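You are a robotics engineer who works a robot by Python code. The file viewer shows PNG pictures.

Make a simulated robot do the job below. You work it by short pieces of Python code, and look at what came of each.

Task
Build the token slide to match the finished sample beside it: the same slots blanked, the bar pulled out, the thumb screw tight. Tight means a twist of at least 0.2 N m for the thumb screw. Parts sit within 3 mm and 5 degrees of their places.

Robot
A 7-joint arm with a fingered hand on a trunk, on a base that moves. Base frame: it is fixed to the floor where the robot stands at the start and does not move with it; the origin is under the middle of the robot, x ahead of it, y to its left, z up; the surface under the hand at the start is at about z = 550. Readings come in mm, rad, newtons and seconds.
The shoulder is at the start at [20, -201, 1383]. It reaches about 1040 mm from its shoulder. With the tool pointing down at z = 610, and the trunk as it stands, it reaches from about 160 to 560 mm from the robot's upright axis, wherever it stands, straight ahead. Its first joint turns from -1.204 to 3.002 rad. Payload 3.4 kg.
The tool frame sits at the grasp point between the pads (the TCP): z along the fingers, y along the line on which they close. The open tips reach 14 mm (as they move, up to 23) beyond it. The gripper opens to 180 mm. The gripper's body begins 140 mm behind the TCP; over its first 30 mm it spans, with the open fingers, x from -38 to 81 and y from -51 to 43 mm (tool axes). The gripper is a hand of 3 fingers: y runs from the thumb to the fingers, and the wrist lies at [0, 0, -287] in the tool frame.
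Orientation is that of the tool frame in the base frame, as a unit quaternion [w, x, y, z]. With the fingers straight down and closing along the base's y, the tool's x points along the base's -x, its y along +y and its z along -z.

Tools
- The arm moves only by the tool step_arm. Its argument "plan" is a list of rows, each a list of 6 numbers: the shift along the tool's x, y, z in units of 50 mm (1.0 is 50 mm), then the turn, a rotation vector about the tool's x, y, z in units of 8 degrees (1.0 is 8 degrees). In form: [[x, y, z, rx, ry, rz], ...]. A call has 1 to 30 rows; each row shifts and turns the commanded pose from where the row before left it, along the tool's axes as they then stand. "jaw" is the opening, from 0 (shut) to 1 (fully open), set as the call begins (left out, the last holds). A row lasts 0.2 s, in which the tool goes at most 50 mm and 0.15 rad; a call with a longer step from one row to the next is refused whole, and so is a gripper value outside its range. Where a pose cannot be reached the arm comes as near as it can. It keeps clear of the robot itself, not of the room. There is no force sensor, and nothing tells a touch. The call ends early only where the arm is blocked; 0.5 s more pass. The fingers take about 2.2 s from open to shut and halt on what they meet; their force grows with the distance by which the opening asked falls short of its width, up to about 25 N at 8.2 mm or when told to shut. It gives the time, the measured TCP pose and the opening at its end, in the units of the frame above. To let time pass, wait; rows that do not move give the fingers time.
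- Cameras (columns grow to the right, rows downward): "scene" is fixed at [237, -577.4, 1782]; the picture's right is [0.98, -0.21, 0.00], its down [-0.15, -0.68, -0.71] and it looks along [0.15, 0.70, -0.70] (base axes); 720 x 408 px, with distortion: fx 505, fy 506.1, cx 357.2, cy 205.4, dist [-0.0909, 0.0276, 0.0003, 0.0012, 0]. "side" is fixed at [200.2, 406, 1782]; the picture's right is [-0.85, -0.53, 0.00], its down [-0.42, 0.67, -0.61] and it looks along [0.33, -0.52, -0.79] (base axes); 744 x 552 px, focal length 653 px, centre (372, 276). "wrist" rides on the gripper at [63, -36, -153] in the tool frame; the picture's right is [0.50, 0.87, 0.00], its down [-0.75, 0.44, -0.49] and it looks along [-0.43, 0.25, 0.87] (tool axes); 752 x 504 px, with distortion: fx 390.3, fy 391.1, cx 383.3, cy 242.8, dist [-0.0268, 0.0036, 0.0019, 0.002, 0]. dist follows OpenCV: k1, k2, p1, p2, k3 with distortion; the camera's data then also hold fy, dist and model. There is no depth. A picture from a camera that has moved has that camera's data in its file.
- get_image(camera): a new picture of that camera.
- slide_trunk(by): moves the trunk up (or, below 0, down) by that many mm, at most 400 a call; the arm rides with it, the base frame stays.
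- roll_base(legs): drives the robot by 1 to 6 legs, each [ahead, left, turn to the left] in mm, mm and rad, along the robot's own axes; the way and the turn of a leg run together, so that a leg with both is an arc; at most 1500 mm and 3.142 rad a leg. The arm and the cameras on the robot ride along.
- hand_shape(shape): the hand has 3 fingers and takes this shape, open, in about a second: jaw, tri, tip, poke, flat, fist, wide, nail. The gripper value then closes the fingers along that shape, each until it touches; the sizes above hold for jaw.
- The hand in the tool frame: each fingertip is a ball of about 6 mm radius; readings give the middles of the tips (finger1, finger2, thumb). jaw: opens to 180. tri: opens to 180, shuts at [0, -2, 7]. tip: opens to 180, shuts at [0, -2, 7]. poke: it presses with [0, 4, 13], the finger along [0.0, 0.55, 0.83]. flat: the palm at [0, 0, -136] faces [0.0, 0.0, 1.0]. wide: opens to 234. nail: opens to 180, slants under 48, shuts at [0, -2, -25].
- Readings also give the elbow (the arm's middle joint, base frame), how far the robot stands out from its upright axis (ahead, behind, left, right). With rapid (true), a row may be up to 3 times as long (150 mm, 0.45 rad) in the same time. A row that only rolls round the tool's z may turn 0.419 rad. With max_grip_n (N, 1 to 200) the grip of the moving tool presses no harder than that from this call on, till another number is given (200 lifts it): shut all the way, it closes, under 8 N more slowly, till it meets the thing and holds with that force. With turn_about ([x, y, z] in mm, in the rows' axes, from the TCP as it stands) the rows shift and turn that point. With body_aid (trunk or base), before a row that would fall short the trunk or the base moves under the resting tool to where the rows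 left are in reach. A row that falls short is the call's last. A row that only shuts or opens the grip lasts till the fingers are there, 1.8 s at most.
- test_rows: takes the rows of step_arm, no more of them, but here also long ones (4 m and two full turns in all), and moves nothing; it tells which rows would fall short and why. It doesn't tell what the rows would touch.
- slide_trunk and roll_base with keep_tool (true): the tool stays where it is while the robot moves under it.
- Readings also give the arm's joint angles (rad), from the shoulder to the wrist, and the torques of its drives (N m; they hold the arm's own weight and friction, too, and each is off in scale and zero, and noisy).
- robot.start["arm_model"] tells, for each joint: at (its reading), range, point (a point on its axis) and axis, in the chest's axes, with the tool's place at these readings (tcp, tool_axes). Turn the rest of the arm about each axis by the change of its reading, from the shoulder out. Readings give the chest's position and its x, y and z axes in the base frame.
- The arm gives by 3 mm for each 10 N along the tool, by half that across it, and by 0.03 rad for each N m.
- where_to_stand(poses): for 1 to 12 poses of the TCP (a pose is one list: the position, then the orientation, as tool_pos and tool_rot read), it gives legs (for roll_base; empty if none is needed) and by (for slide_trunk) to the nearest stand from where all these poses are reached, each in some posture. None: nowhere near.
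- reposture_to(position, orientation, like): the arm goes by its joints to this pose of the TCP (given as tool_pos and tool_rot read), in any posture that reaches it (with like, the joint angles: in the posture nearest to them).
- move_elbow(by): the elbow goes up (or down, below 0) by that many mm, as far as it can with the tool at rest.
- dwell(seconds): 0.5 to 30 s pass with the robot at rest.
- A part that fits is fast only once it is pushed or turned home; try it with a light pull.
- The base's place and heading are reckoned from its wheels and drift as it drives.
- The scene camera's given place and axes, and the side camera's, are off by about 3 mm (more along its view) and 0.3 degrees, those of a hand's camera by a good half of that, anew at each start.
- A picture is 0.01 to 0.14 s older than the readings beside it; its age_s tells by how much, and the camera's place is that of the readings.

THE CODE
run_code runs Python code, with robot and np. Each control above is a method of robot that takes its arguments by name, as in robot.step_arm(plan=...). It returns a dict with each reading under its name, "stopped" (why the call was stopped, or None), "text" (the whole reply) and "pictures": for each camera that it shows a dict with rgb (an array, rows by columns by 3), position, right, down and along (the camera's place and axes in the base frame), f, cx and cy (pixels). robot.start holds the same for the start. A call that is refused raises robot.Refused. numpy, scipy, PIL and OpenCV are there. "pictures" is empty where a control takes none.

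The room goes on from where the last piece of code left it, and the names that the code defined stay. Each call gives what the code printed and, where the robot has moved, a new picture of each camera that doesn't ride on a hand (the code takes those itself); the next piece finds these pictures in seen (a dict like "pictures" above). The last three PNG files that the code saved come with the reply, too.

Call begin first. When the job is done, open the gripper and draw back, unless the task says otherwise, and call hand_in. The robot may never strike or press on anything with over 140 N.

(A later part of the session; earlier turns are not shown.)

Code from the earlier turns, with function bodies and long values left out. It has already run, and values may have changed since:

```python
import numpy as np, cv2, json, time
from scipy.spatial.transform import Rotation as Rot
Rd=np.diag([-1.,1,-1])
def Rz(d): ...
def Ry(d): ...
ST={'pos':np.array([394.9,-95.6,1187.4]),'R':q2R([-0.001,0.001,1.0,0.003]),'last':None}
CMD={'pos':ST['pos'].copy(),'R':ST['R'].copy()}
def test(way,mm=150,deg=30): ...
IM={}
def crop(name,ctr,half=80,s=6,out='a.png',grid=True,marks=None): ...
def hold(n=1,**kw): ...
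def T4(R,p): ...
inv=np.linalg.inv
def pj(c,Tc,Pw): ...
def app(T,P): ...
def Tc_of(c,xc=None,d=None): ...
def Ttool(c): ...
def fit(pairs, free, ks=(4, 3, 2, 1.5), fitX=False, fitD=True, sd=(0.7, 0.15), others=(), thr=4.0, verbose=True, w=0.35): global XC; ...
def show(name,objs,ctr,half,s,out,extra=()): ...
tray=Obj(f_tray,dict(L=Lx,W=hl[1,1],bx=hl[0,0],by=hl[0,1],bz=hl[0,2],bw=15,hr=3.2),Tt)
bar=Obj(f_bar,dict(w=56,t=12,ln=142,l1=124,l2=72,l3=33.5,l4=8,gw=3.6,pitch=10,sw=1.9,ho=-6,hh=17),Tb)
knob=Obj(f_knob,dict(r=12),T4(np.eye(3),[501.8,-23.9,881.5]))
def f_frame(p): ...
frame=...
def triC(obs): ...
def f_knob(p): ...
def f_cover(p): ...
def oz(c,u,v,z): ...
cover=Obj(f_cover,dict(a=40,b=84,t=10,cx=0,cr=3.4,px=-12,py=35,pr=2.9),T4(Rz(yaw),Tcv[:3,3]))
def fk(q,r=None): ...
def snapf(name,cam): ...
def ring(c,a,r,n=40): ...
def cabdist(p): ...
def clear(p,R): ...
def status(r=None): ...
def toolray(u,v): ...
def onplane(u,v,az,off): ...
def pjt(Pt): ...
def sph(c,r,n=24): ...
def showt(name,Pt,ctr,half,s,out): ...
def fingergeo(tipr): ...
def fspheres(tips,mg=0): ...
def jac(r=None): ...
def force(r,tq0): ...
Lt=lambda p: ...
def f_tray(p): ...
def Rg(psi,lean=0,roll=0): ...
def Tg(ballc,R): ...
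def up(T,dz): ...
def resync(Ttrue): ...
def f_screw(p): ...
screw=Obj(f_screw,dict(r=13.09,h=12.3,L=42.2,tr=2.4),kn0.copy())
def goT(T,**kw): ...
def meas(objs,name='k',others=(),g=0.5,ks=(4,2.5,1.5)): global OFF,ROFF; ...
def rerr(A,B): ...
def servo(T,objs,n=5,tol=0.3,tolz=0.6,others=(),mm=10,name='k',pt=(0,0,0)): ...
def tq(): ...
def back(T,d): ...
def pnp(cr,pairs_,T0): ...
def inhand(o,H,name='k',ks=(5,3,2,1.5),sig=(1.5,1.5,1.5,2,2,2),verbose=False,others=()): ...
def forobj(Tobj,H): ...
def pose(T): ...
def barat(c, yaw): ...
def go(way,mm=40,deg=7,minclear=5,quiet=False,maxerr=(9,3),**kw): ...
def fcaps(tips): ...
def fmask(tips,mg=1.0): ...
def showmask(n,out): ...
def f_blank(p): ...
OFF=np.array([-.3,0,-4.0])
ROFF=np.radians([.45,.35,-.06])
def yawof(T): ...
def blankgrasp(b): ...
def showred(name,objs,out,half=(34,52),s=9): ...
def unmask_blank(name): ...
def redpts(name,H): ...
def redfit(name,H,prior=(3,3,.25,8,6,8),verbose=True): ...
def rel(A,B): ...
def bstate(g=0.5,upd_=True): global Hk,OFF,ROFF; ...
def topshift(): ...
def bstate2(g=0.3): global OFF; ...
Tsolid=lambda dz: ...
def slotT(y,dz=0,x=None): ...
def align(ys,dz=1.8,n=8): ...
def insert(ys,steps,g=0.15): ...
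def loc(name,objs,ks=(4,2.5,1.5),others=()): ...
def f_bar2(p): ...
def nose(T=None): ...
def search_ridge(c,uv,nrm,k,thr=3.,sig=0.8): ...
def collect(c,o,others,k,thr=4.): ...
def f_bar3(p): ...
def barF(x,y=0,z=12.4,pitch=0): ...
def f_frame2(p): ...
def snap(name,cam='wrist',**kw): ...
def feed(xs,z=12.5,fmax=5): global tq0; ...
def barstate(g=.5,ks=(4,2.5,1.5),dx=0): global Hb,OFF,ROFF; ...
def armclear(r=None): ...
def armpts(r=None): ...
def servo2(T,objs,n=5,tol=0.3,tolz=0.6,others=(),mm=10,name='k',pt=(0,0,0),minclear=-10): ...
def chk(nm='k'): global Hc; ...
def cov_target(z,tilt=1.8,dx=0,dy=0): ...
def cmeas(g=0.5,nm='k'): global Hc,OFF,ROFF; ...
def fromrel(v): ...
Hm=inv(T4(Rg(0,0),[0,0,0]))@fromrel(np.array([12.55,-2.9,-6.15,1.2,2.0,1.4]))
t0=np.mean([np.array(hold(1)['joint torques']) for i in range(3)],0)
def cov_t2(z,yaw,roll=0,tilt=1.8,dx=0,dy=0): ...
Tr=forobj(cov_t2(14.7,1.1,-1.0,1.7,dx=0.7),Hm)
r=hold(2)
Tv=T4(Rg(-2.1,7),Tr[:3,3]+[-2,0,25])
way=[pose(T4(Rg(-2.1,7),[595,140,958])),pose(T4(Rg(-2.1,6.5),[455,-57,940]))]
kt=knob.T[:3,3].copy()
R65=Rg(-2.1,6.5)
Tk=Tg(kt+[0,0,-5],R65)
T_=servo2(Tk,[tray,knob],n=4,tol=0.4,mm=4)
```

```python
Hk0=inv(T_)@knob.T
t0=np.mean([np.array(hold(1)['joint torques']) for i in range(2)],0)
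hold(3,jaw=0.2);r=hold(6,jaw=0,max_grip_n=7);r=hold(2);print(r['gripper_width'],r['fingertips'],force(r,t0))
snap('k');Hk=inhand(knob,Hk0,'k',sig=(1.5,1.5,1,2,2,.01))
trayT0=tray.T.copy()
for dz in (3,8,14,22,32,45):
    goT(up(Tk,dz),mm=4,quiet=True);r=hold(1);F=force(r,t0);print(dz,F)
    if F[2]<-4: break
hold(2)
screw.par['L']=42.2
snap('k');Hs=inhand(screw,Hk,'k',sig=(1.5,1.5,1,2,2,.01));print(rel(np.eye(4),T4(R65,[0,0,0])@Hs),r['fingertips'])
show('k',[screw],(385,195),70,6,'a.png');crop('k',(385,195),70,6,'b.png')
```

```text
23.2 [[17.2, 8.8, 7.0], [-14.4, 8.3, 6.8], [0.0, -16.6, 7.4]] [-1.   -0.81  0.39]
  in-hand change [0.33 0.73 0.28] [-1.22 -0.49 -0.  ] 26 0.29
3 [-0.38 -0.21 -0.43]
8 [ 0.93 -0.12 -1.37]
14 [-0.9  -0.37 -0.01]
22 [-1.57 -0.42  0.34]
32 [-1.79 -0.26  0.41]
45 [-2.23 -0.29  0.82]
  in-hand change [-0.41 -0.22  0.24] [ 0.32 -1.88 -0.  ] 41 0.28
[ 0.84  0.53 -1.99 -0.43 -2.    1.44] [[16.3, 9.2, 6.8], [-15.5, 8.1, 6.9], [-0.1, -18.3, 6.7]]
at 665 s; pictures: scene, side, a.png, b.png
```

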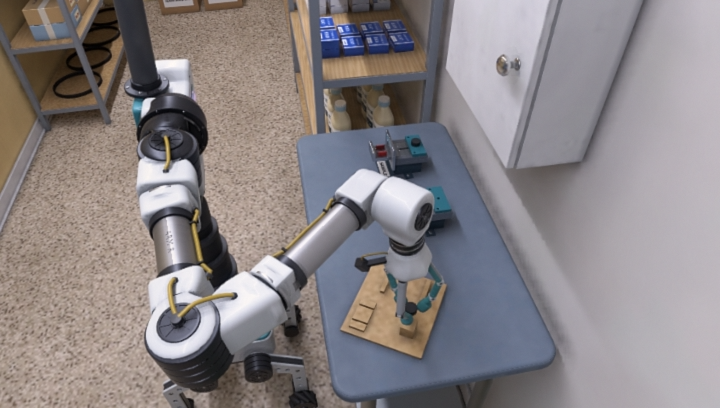

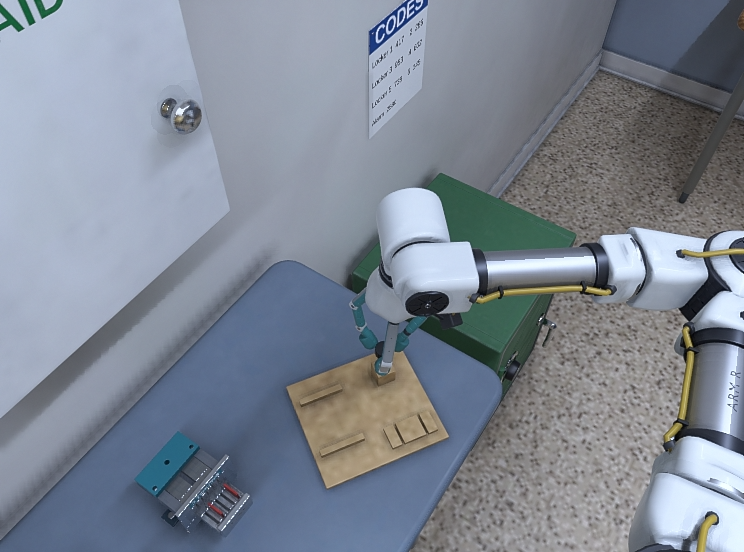

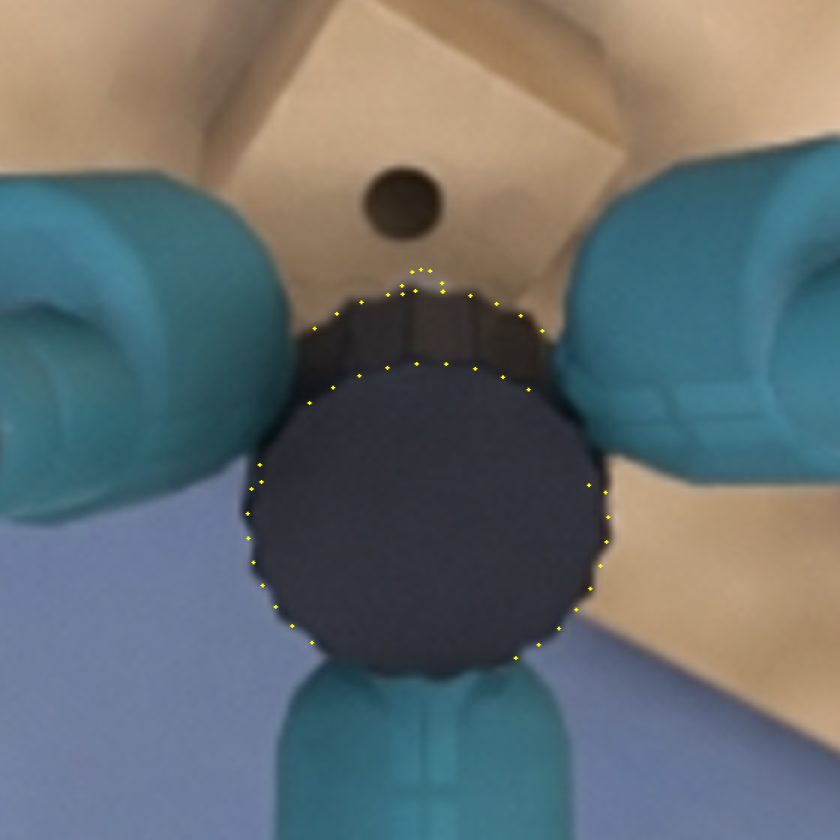

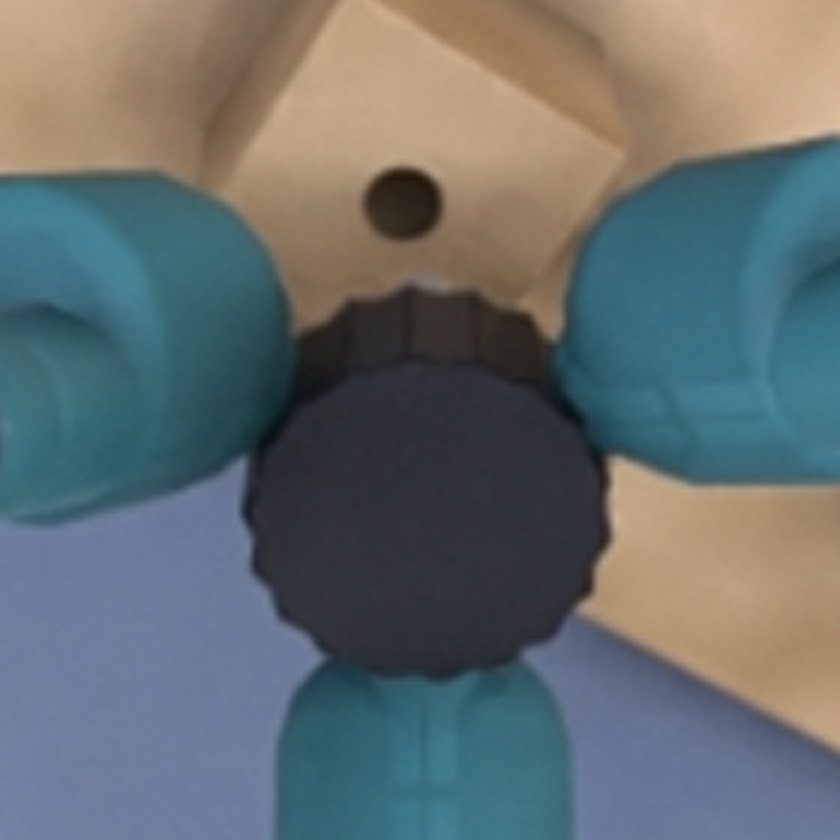

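```python
screw.par['L']=41.7;screw.par['tr']=2.4
hole=cover.T[:3,3].copy();print(hole)
R7=Rg(-2.1,6.8)
way=[pose(T4(R7,[500,0,975])),pose(T4(R7,[590,150,980])),pose(T4(R7,[608,247,975]))]
test(way)
go(way,mm=25);hold(3);print(armclear())
snap('k');screw.T=Ttool(IM['k'])@Hs
T_,n,m=loc('k',[frame,bar,cover],others=[screw]);print(T_[:3,3],n,m)
Hs=inhand(screw,Hs,'k',sig=(1.5,1.5,.5,2,2,.01));print(rel(np.eye(4),T4(R65,[0,0,0])@Hs),r['fingertips'])
show('k',[screw,cover,frame],(385,185),70,6,'a.png');crop('k',(385,185),70,6,'b.png')
```

```text
[617.03 247.45 917.18]
4 clear 17.7 every row is in reach
fingertips at the last pose, as now bent (base frame): [[600.0, 264.0, 967.0], [625.0, 247.0, 970.0], [599.0, 233.0, 967.0]]
t 668.1 pos [609.9 247.2 977.6] err [ 3.86 -2.78 -3.73] rerr [ 0.19  0.19 -0.26] w 23.4 q [ 1.7   0.7  -1.44  1.9   1.54 -1.67  0.18] elb [ 351.  -40. 1206.] stop None
(np.float64(19.0), array([ 624.,  263., 1256.]), 'slope', np.float64(-8.8), 'az', np.float64(51.9))
[610.09 246.98 977.44] 210 0.2652375831496795
  in-hand change [0.15 0.01 0.03] [-0.21 -0.89  0.  ] 42 0.27
[ 0.99  0.55 -1.96 -0.64 -2.9   1.45] [[16.3, 9.2, 6.8], [-15.5, 8.1, 6.9], [-0.1, -18.3, 6.7]]
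at 669 s; pictures: scene, side, a.png, b.png
```

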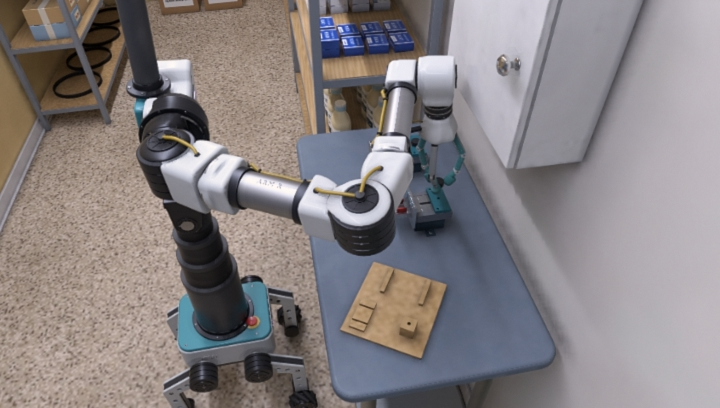

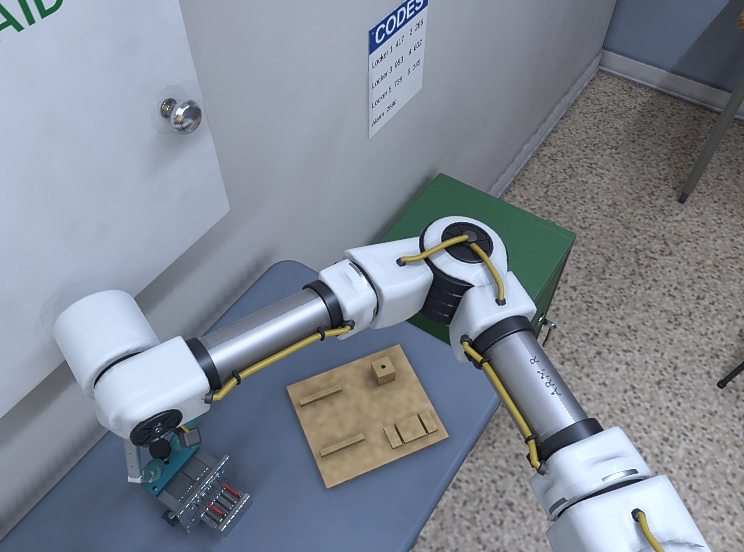

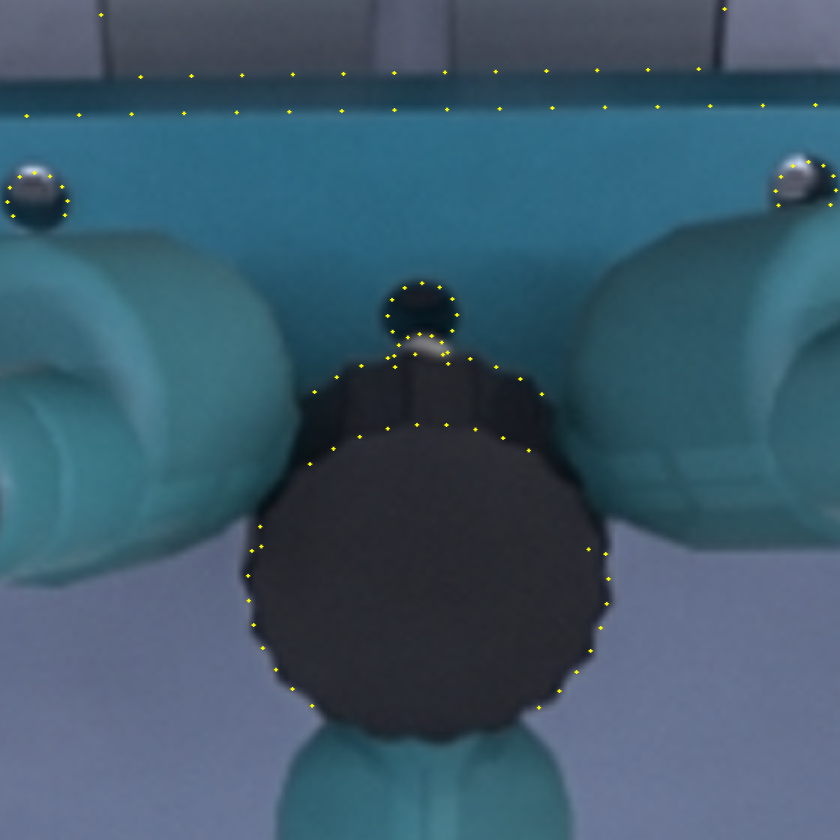

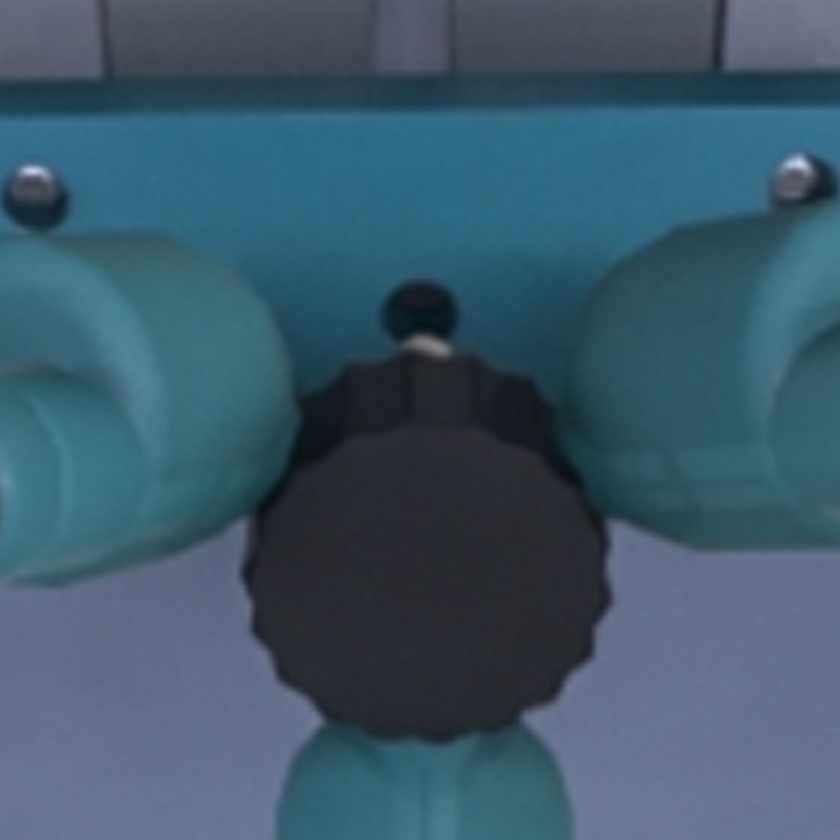

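```python
tipL=np.array([[0,0,-42.2]])
def smeas(g=0.5,nm='k',o=None):
    global Hs,OFF,ROFF
    o=o or screw
    snap(nm);c=IM[nm];o.T=Ttool(c)@Hs
    T_,n,m=loc(nm,[frame,bar,cover],others=[o]);o.T=T_@Hs
    rr=fit([(nm,o)],{o:([1.,1.,.7,1.5,1.5,.01],{})},ks=(4,2.5,1.5),fitD=False,verbose=False);Hs=inv(T_)@o.T
    if g:
        OFF=OFF+g*(T_[:3,3]-CMD['pos']-OFF);ROFF=ROFF+g*0.7*(Rot.from_matrix(T_[:3,:3]@CMD['R'].T).as_rotvec()-ROFF)
    D=inv(frame.T)@o.T;tp=app(D,tipL)[0]
    print('  tip',(tp-[75.3,0.6,0]).round(2),'top',(D[:3,3]-[75.3,0.6,0]).round(2),'axis',np.degrees(D[:2,2]).round(1),'tcp',(app(inv(frame.T),T_[None,:3,3])[0]-[75.3,.6,0]).round(2),n,round(m,2),len(rr))
    return tp
def stip(z,lean=6.0,dx=0,dy=0,roll=0.6,H=None):
    H=Hs if H is None else H
    R=Rg(-2.1,lean,roll);p=app(frame.T,np.array([[75.3+dx,0.6+dy,z]]))[0]
    return T4(R,p-R@app(H,tipL)[0])
for z in (30,25,24.5,24.5):
    goT(stip(z),mm=4,deg=1,minclear=-2,quiet=True);hold(3);smeas(0.7);print(armclear())
show('k',[screw,cover,frame],(385,185),70,6,'a.png');crop('k',(385,185),70,6,'b.png')
```

```text
tip [ 0.69  1.23 32.11] top [-0.48  0.57 74.29] axis [-1.6 -0.9] tcp [-1.5   0.1  76.12] 179 0.3 39
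(np.float64(8.7), array([ 634.,  258., 1248.]), 'slope', np.float64(-8.3), 'az', np.float64(50.3))
  tip [ 0.18  0.01 25.65] top [-0.95 -0.31 67.83] axis [-1.5 -0.4] tcp [-1.94 -0.77 69.61] 193 0.28 40
(np.float64(8.9), array([ 634.,  261., 1242.]), 'slope', np.float64(-7.3), 'az', np.float64(50.9))
  tip [ 0.01  0.3  24.23] top [-1.38 -0.01 66.41] axis [-1.9 -0.4] tcp [-2.4  -0.48 68.18] 197 0.25 40
(np.float64(11.8), array([ 631.,  260., 1241.]), 'slope', np.float64(-6.9), 'az', np.float64(50.6))
  tip [ 0.08  0.31 24.23] top [-1.27  0.   66.41] axis [-1.8 -0.4] tcp [-2.28 -0.47 68.18] 205 0.31 40
(np.float64(11.8), array([ 631.,  260., 1241.]), 'slope', np.float64(-6.9), 'az', np.float64(50.6))
at 674 s; pictures: scene, side, a.png, b.png
```

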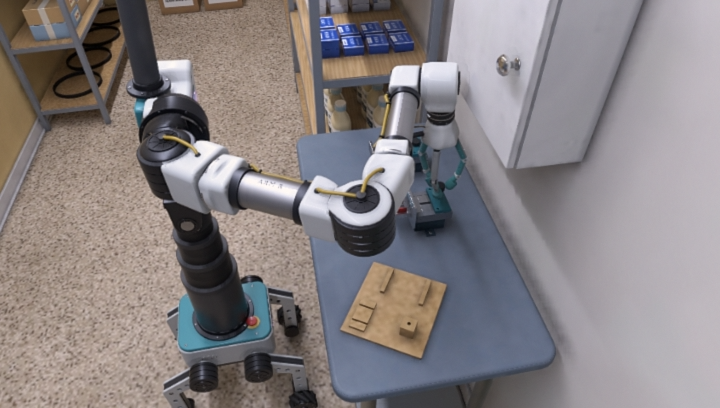

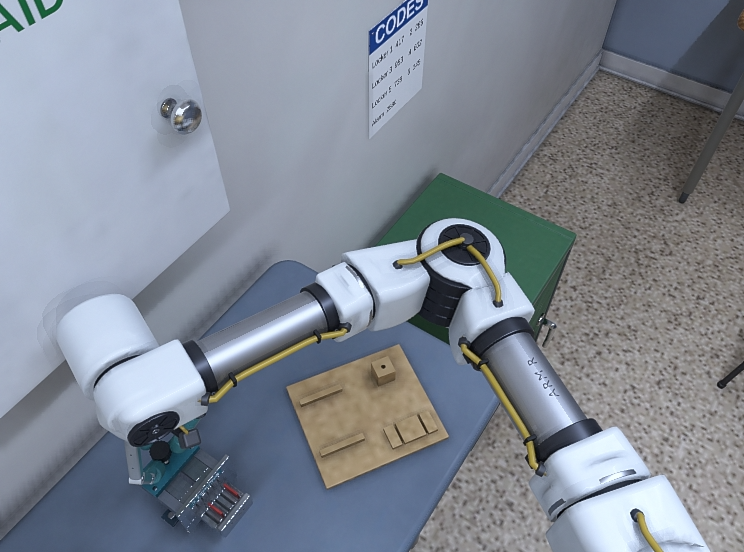

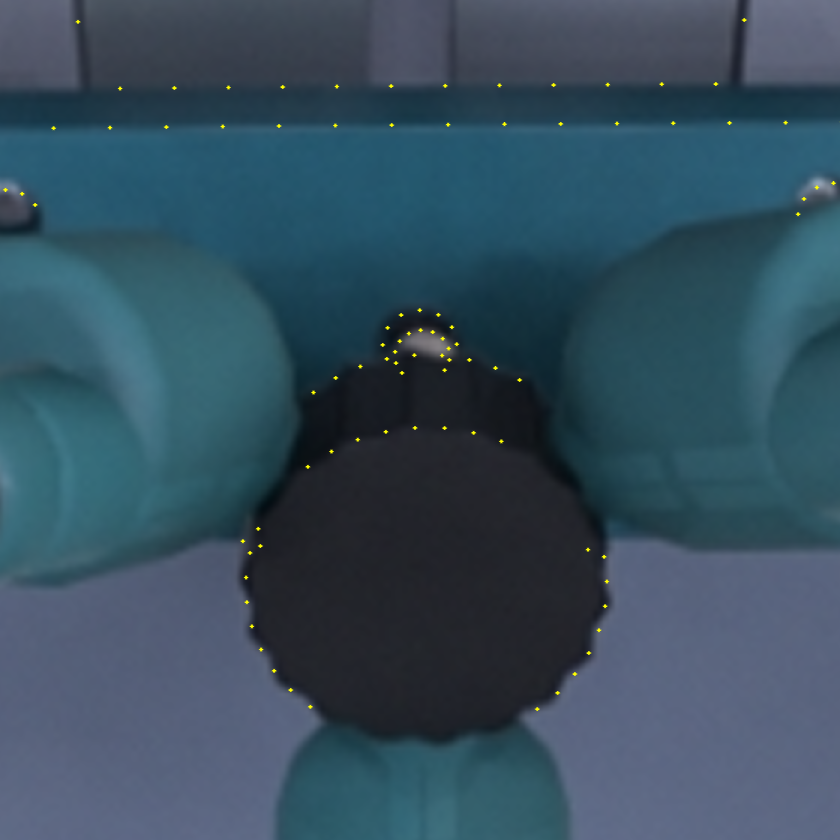

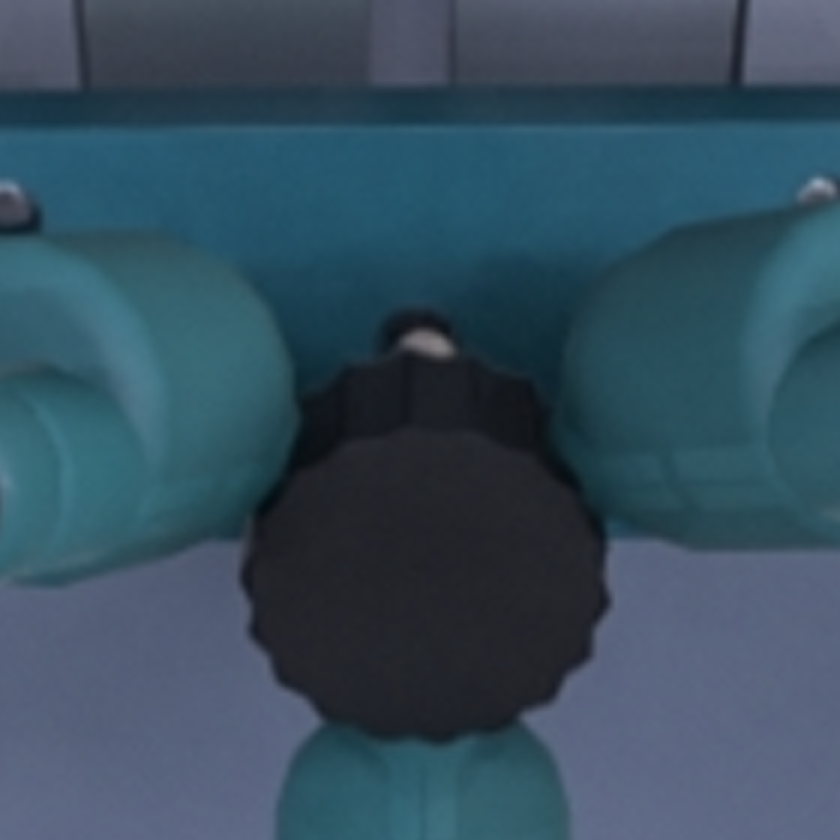

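```python
H0=Hs.copy()
t0=np.mean([np.array(hold(1)['joint torques']) for i in range(3)],0)
for z in (22.5,21,19.5,17,14,11,8,5,3,1.5,0,-1.5,-3,-4.5):
    goT(stip(z,lean=6.0 if z>15 else 5.7,dy=-0.15,H=H0),mm=2,deg=1,minclear=-2,quiet=True);r=hold(2);F=force(r,t0);print(z,F,armclear()[0])
    tp=smeas(0.25 if z>4 else 0,o=screw if z>20 else knob)
    if F[2]>2.5 or tp[2]>z+1.7: break
    if z in(17,8): t0=np.mean([tq(),np.array(hold(1)['joint torques'])],0)
show('k',[knob,cover,frame],(385,185),70,6,'a.png')
```

```text
22.5 [0.16 0.42 0.44] 10.7
  tip [ 0.49 -0.1  22.52] top [-0.94 -0.52 64.69] axis [-1.9 -0.6] tcp [-1.98 -0.96 66.47] 194 0.29 41
21 [ 0.14 -0.28  0.06] 7.7
  tip [-0.31 -0.02 20.52] top [-1.36 -0.35 62.71] axis [-1.4 -0.4] tcp [-2.4  -0.83 64.52] 195 0.35 43
19.5 [ 0.27  0.24 -0.25] 7.0
  tip [ 0.5  -0.26 19.08] top [-0.97 -0.24 61.25] axis [-2.  0.] tcp [-2.09 -0.53 63.06] 199 0.33 26
17 [ 0.5   0.59 -0.06] 11.7
  tip [ 0.29 -0.74 17.39] top [-1.53 -0.54 59.55] axis [-2.5  0.3] tcp [-2.69 -1.14 61.51] 195 0.34 25
14 [-0.44 -0.85  0.12] 8.0
  tip [-0.52 -1.11 14.59] top [-1.89 -0.63 56.76] axis [-1.9  0.7] tcp [-2.98 -1.15 58.82] 189 0.46 23
11 [ 0.87 -0.11  0.55] 10.8
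  tip [-0.61 -1.08 11.22] top [-1.87 -0.64 53.4 ] axis [-1.7  0.6] tcp [-2.93 -1.14 55.46] 200 0.51 23
8 [ 0.03 -0.48 -0.38] 7.8
  tip [ 0.41 -0.96  8.75] top [-0.91 -0.33 50.93] axis [-1.8  0.9] tcp [-2.02 -0.83 53.02] 202 0.51 24
5 [0.37 0.62 0.02] 9.2
  tip [ 0.03 -0.41  5.01] top [-1.38  0.13 47.18] axis [-1.9  0.7] tcp [-2.53 -0.39 49.31] 196 0.5 25
3 [0.31 0.43 0.06] 8.6
  tip [-0.06 -1.44  2.26] top [-1.49 -0.81 44.43] axis [-1.9  0.9] tcp [-2.61 -1.41 46.58] 188 0.51 26
1.5 [ 0.28 -0.01  0.17] 8.4
  tip [ 0.   -1.24  0.84] top [-1.22 -0.6  43.02] axis [-1.7  0.9] tcp [-2.3  -1.19 45.12] 178 0.49 26
0 [0.37 0.89 0.31] 8.4
  tip [ 0.01 -1.74 -0.18] top [-1.1  -1.22 42.  ] axis [-1.5  0.7] tcp [-2.16 -1.82 44.02] 182 0.43 26
-1.5 [ 1.24  1.2  -1.01] 7.7
  tip [ 0.35 -0.71 -2.2 ] top [-0.1  -0.39 40.  ] axis [-0.6  0.4] tcp [-1.64 -1.33 41.87] 178 0.43 22
-3 [-0.57 -0.43  2.46] 7.2
  tip [ 0.36 -0.14 -2.56] top [ 0.5  -0.19 39.64] axis [ 0.2 -0.1] tcp [-1.06 -0.99 41.4 ] 188 0.45 24
-4.5 [-0.55 -0.96  3.86] 8.0
  tip [ 0.16 -0.14 -2.91] top [ 0.55 -0.27 39.29] axis [ 0.5 -0.2] tcp [-1.46 -0.91 40.88] 188 0.47 22
at 692 s; pictures: scene, side, a.png
```

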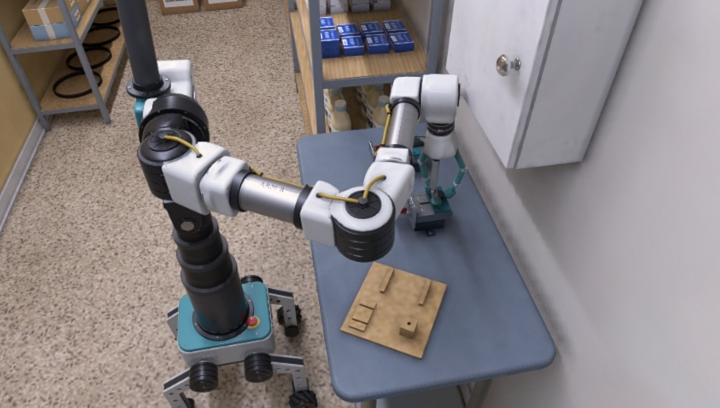

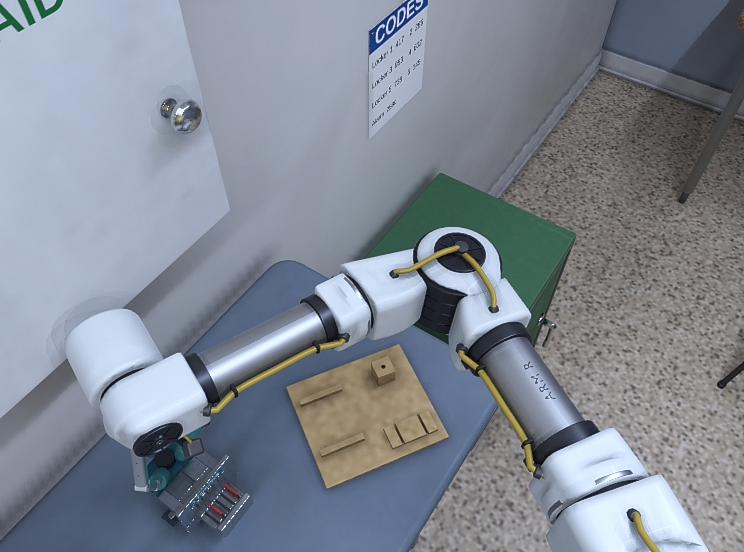

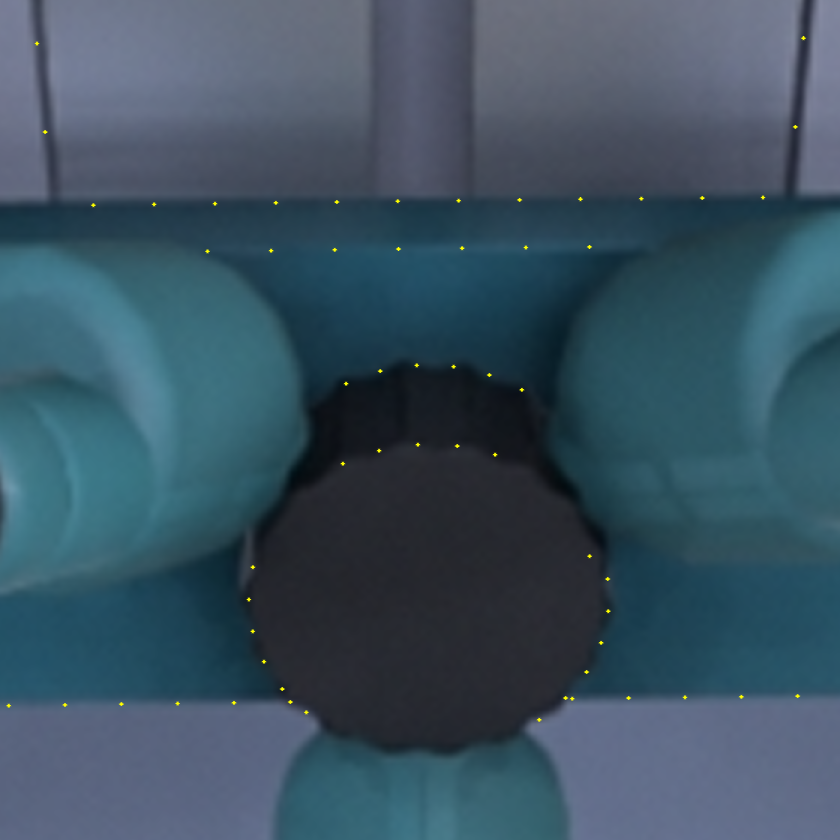

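```python
def Rs(psi,lean,phi): return Rz(phi)@Ry(-lean)@Rz(psi-phi)@Rz(-30)@Rd
AX=[75.5,0.45]
def Ts(psi,lean,phi,zb): return Tg(app(frame.T,np.array([[AX[0],AX[1],zb]]))[0],Rs(psi,lean,phi))
def ribs(nm,o=None,ang=None):
    o=o or knob;c=IM[nm];Tc=Tc_of(c);a=np.radians(np.arange(0,360,1.));rr=np.arange(11,15.5,0.15)
    Tw=T4(np.eye(3),o.T[:3,3])
    P=np.stack([np.outer(np.cos(a),rr),np.outer(np.sin(a),rr),np.zeros((len(a),len(rr)))],-1).reshape(-1,3)
    uv=pj(c,Tc,app(Tw,P)).astype(np.float32);g=c['rgb'].astype(np.float32)[:,:,1]
    v=cv2.remap(g,uv[:,0].reshape(len(a),-1),uv[:,1].reshape(len(a),-1),cv2.INTER_CUBIC)
    lo=v[:,:4].mean(1,keepdims=True);hi=v[:,-4:].mean(1,keepdims=True);con=(hi-lo)[:,0]
    rad=rr[0]+0.15*(1-np.clip((v-lo)/(hi-lo+1e-3),0,1)).sum(1)
    from scipy.ndimage import gaussian_filter1d as gf
    w=(con>12)*1.;d=rad-gf(rad*w,8,mode='wrap')/(gf(w,8,mode='wrap')+1e-6);d=np.clip(d,-.6,.6)
    out={n:(w*d*np.exp(1j*n*a)).sum()/max(w.sum(),1) for n in (16,17,18,19,20)}
    return out
print({n:(round(abs(z),3),round(np.degrees(np.angle(z))/n,1)) for n,z in ribs('k').items()})
Tcur=T4(Rot.from_rotvec(ROFF).as_matrix()@CMD['R'],CMD['pos']+OFF)
bc=app(inv(frame.T),app(Tcur,np.array([[0,0,7.]])))[0];print('cmd ball centre',bc)
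t7=[]
for psi,phi,l in ((-12,-8,5.9),(-22,-14,6.1),(-32,-20,6.3)):
    goT(Tg(app(frame.T,np.array([[bc[0]+0.3,bc[1]+0.3,bc[2]+0.3]]))[0],Rs(psi,l,phi)),deg=4,minclear=-4,quiet=True);r=hold(2);print(psi,force(r,t0),tq()[6],armclear()[0],r['fingertips'])
    tp=smeas(0,o=knob);z=ribs('k')[18];print('  rib',round(abs(z),3),round(np.degrees(np.angle(z))/18,1))
show('k',[knob,cover,frame],(385,185),70,6,'a.png')
```

```text
{16: (np.float64(0.013), np.float64(8.1)), 17: (np.float64(0.074), np.float64(5.5)), 18: (np.float64(0.056), np.float64(3.8)), 19: (np.float64(0.023), np.float64(4.4)), 20: (np.float64(0.011), np.float64(-0.1))}
cmd ball centre [73.97 -0.25 32.5 ]
-12 [-0.01 -0.4   3.47] 0.09 9.0 [[14.9, 8.6, 5.5], [-14.8, 9.0, 7.7], [-0.2, -16.5, 7.2]]
  tip [ 0.34 -0.06 -3.02] top [ 0.46 -0.43 39.18] axis [ 0.2 -0.5] tcp [-1.49 -0.85 40.62] 165 0.61 24
  rib 0.077 -3.0
-22 [ 1.57 -0.29  3.03] 0.12 11.1 [[14.4, 9.3, 7.0], [-14.8, 9.0, 7.7], [-0.2, -16.5, 7.2]]
  tip [ 0.38 -0.09 -2.92] top [ 0.15 -0.62 39.28] axis [-0.3 -0.7] tcp [-2.09 -0.84 40.53] 177 0.63 19
  rib 0.039 6.6
-32 [-0.21 -1.27  4.02] 0.08 10.5 [[14.4, 9.3, 7.0], [-14.8, 9.0, 7.7], [-0.2, -16.5, 7.2]]
  tip [ 0.31  0.43 -1.93] top [-0.07 -0.3  40.26] axis [-0.5 -1. ] tcp [-2.33 -0.02 41.32] 202 0.4 22
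  rib 0.059 -5.2
at 697 s; pictures: scene, side, a.png
```

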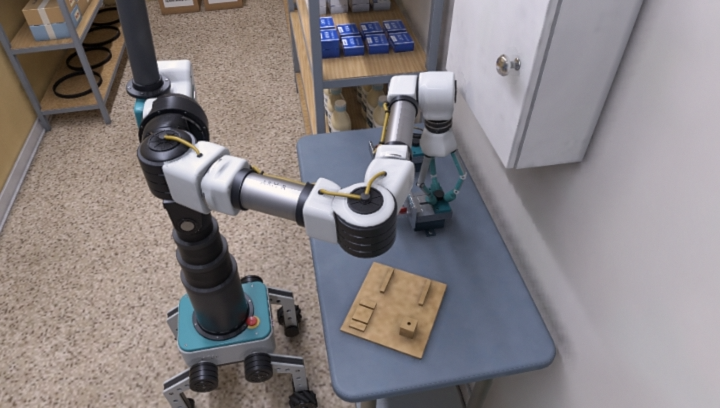

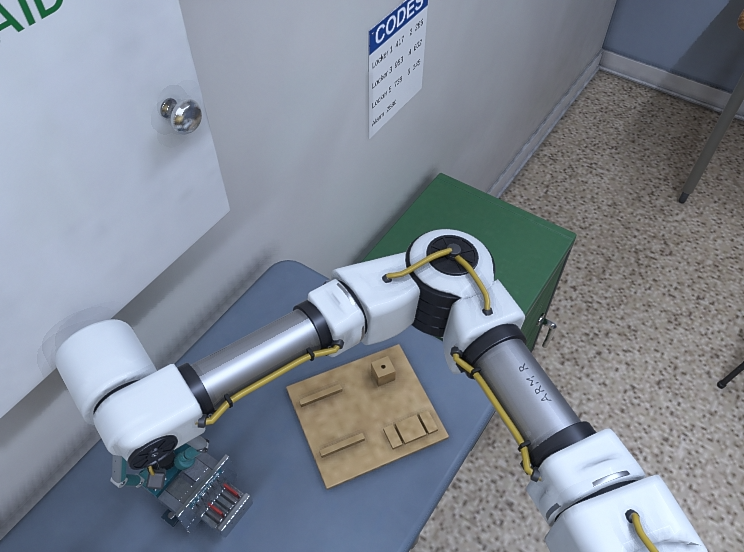

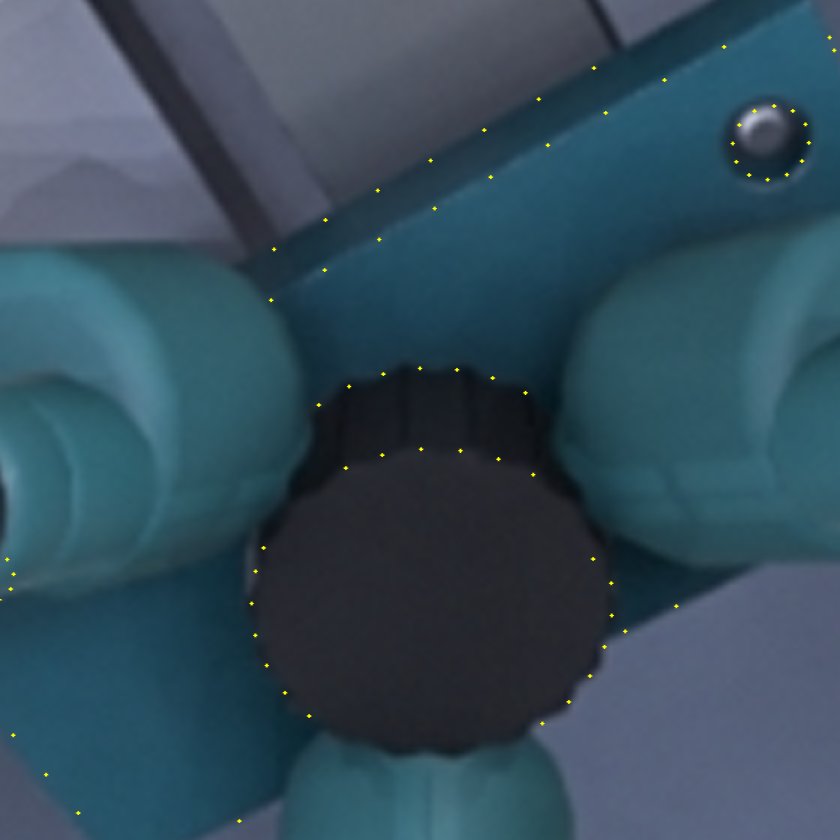

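```python
goT(Ts(-32,6.5,-20,33.8),minclear=-4,quiet=True);r=hold(2);print(force(r,t0))
hold(1,max_grip_n=3);r=hold(4,jaw=0.24);print(r['fingertips'],force(r,t0))
goT(Ts(-32,7,-20,42),mm=4,minclear=-4,quiet=True);hold(2);snap('m1')
goT(Ts(-2,7,-2,42),minclear=-4,quiet=True);hold(2);snap('m2')
goT(Ts(28,7,20,42),minclear=-4,quiet=True);hold(2);snap('m3');print(armclear())
knob.T=frame.T@T4(np.eye(3),[75.5,0.45,39.5])
prs=[(n,o) for n in('m1','m2','m3') for o in (frame,bar,cover,knob)]
fit(prs,{knob:([1,1,2,1,1,.01],{'r':.3,'h':.3}),cover:([.5,.5,.5,.3,.3,.5],{}),bar:([1,.5,.2,.2,.2,.5],{})},ks=(4,3,2,1.5))
print(rel(frame.T,knob.T),rel(frame.T,cover.T),rel(frame.T,bar.T))
for n in('m1','m2','m3'): print({k:(round(abs(z),3),round(np.degrees(np.angle(z))/k,1)) for k,z in ribs(n).items()})
show('m3',[knob,cover,frame,bar],(376,200),(250,200),2,'a.png');show('m2',[knob,cover,frame,bar],(385,175),70,6,'b.png')
```

```text
[ 0.19 -0.66  1.45]
[[23.5, 13.6, 7.1], [-23.3, 14.5, 6.3], [-0.1, -28.1, 6.7]] [ 0.55  0.76 -0.31]
(np.float64(11.8), array([ 630.,  250., 1222.]), 'slope', np.float64(-6.8), 'az', np.float64(50.0))
n 707 med|r| 0.346
 pose [616.37 246.8  934.63] rpy [-0.14  0.63 -2.1 ] sig [0.2  0.1  0.37 0.53 0.53 0.01]
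  {'r': 13.06, 'h': 12.55}
 pose [615.81 246.98 917.42] rpy [-0.05 -0.08 -2.22] sig [0.09 0.1  0.23 0.21 0.22 0.13]
 pose [497.85 251.97 906.86] rpy [ 0.   -0.13 -2.53] sig [0.07 0.14 0.17 0.19 0.16 0.1 ]
[74.73  0.06 39.71 -0.16  0.65 -0.  ] [74.15  0.21 22.5  -0.07 -0.06 -0.12] [-43.91   0.87  11.98  -0.02  -0.11  -0.43]
{16: (np.float64(0.008), np.float64(-3.8)), 17: (np.float64(0.038), np.float64(-3.2)), 18: (np.float64(0.062), np.float64(-5.6)), 19: (np.float64(0.038), np.float64(-5.3)), 20: (np.float64(0.043), np.float64(-2.2))}
{16: (np.float64(0.03), np.float64(10.2)), 17: (np.float64(0.067), np.float64(-5.4)), 18: (np.float64(0.122), np.float64(-4.2)), 19: (np.float64(0.087), np.float64(-3.4)), 20: (np.float64(0.014), np.float64(-1.2))}
{16: (np.float64(0.024), np.float64(-10.9)), 17: (np.float64(0.077), np.float64(-7.4)), 18: (np.float64(0.072), np.float64(-4.5)), 19: (np.float64(0.047), np.float64(-1.6)), 20: (np.float64(0.008), np.float64(-5.2))}
at 706 s; pictures: scene, side, a.png, b.png
```

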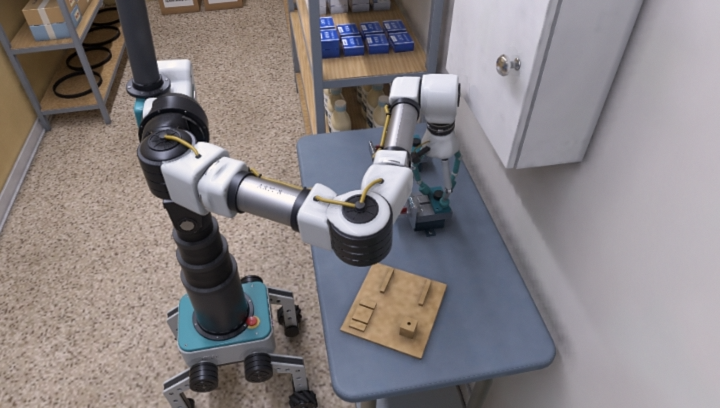

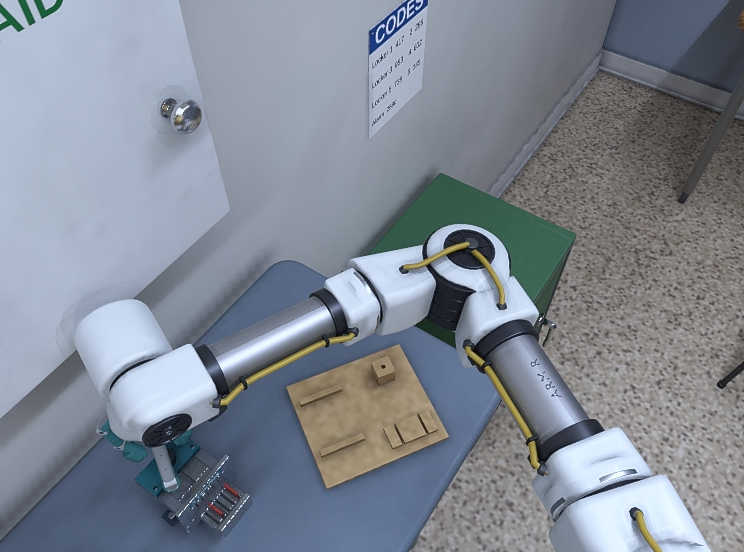

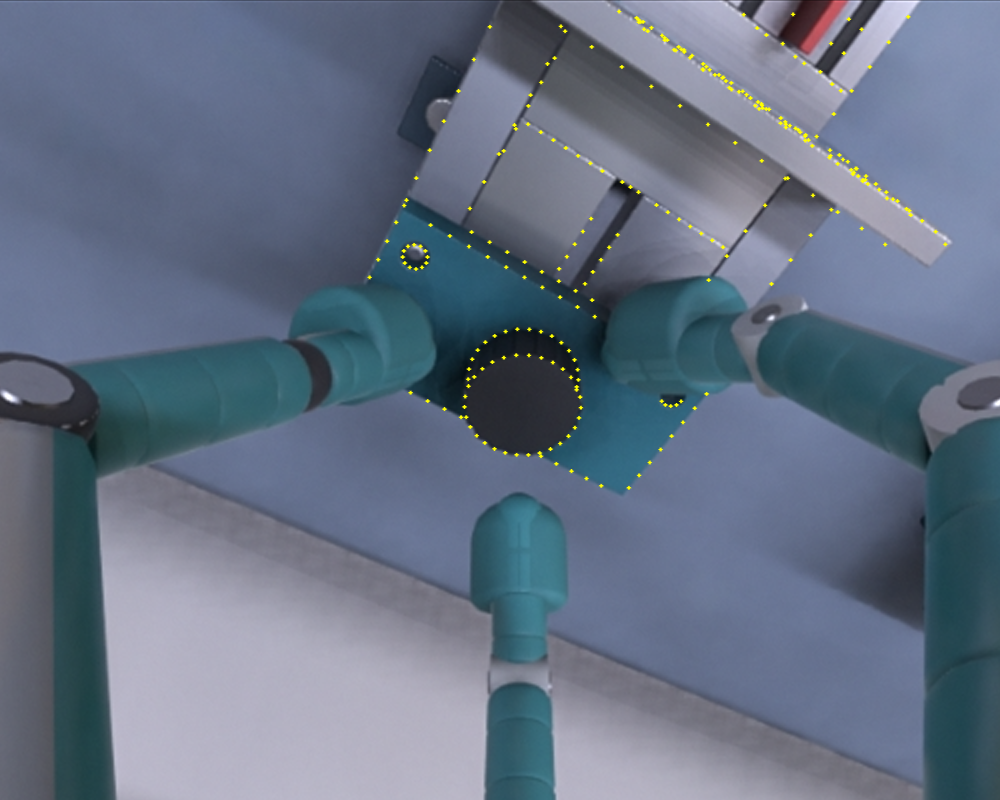

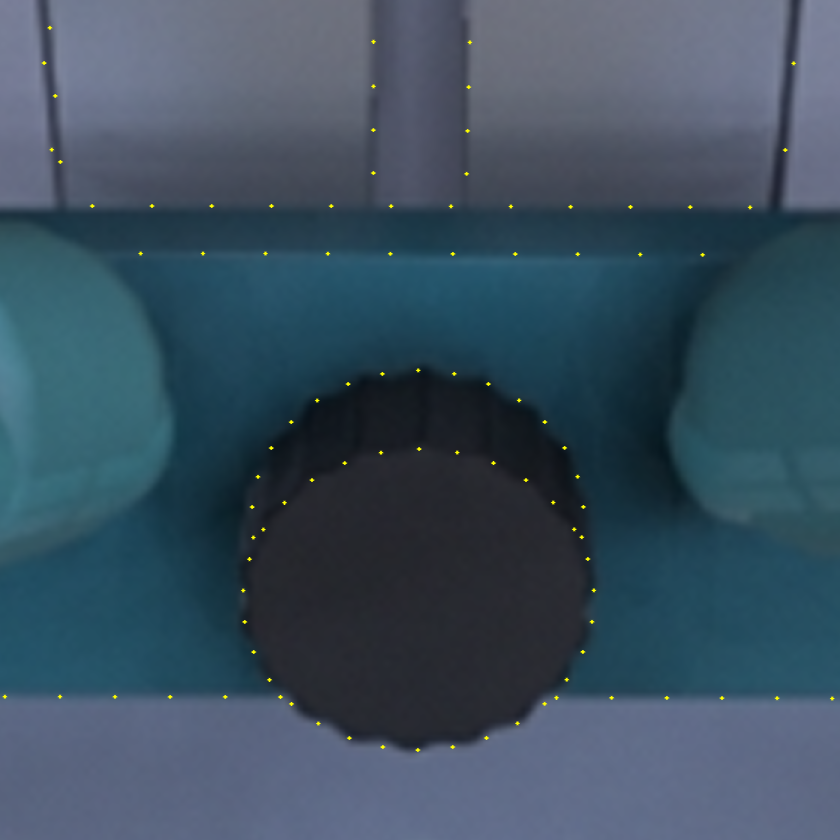

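```python
kr=rel(frame.T,knob.T);AX=[kr[0],kr[1]];knob.T=frame.T@T4(np.eye(3),kr[:3]);KZ=[kr[2]];LOG=[];TURN=[30.]
def kmeas(g=0.5,nm='k'):
    global OFF,ROFF
    snap(nm);c=IM[nm]
    T_,n,m=loc(nm,[frame,bar,cover],others=[knob])
    fit([(nm,cover),(nm,knob)],{knob:([.02,.02,1.5,.02,.02,.01],{})},ks=(3,2,1.5),verbose=False,sd=(0.8,0.12))
    T_=Ttool(c);kz=rel(frame.T,knob.T)[2];KZ[0]=kz
    if g:
        OFF=OFF+g*(T_[:3,3]-CMD['pos']-OFF);ROFF=ROFF+g*0.5*(Rot.from_matrix(T_[:3,:3]@CMD['R'].T).as_rotvec()-ROFF)
    z=ribs(nm)[18];b=app(inv(frame.T),app(T_,np.array([[0,0,7.]])))[0]-[AX[0],AX[1],0]
    return kz,np.degrees(np.angle(z))/18,b
def arc(a,b,lean,z0,z1,n,ph=0.9):
    return [pose(Ts(p,lean,-2+(p+2)*ph,z)) for p,z in zip(np.linspace(a,b,n+1)[1:],np.linspace(z0,z1,n+1)[1:])]
def stroke(a=31,b=-34,grip=6,press=0.8,lean=7,zb=None):
    zb=zb or max(33.6,KZ[0]-4.2)
    p0=yawof(T4(CMD['R']@Rd.T@Rz(30),[0,0,0])) if False else np.degrees(np.arctan2(*(CMD['R']@Rd.T@Rz(30))[[1,0],0]))
    go(arc(p0,a,lean,zb,zb,max(1,int(abs(a-p0)/12))),deg=7.5,minclear=-4,quiet=True);hold(2)
    kz,rb,bb=kmeas(0.6)
    if np.linalg.norm(bb-[0,0,zb])>0.8:
        go(arc(a,a,lean,zb,zb,1),minclear=-4,quiet=True);hold(2);kz,rb,bb=kmeas(0.4)
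    t_0=tq();c0=armclear()[0]
    r=hold(5,jaw=0,max_grip_n=grip);r=hold(1);w=r['gripper_width'];t_1=tq()
    go(arc(a,a,lean,zb-press,zb-press,1)+arc(a,b,lean,zb-press,zb-press-0.2,10),deg=7.5,minclear=-4,quiet=True);r=ST['last'];t7=tq()[6];F=force(r,t_0)
    TURN[0]+=a-b
    rad=np.linalg.norm(np.array(r['fingertips'])[:,:2],axis=1)
    print('turn',TURN[0],'kz %.2f rib %.1f'%(kz,rb),'b',bb.round(1),'w',w,'t7',t_0[6],t_1[6],t7,'F',F.round(1),'r',rad.round(1),'clr',c0,armclear()[0],'t',r['t'])
    LOG.append((TURN[0]-(a-b),kz,rb,t7))
    hold(1,max_grip_n=3);hold(3,jaw=0.215)
    return t7
for i in range(3): stroke()
show('k',[knob,cover],(385,185),70,6,'b.png')
```

```text
turn 95.0 kz 39.59 rib -4.9 b [-0.6 -0.2 35.1] w 23.3 t7 0.06 0.06 0.11 F [-0.6 -0.3 -0.1] r [17.1 17.  17. ] clr 10.0 9.4 t 713.3
turn 160.0 kz 39.39 rib -7.2 b [ 0.5 -0.2 35.6] w 24.8 t7 0.06 0.06 0.12 F [ 2.3  0.3 -0.4] r [17.5 16.9 17.9] clr 10.2 10.2 t 724.1
turn 225.0 kz 39.15 rib -8.5 b [-0.   0.5 35. ] w 25.7 t7 0.1 0.07 0.12 F [-0.   0.1 -0.8] r [18.3 16.9 18. ] clr 10.1 11.1 t 734.7
at 737 s; pictures: scene, side, b.png
```

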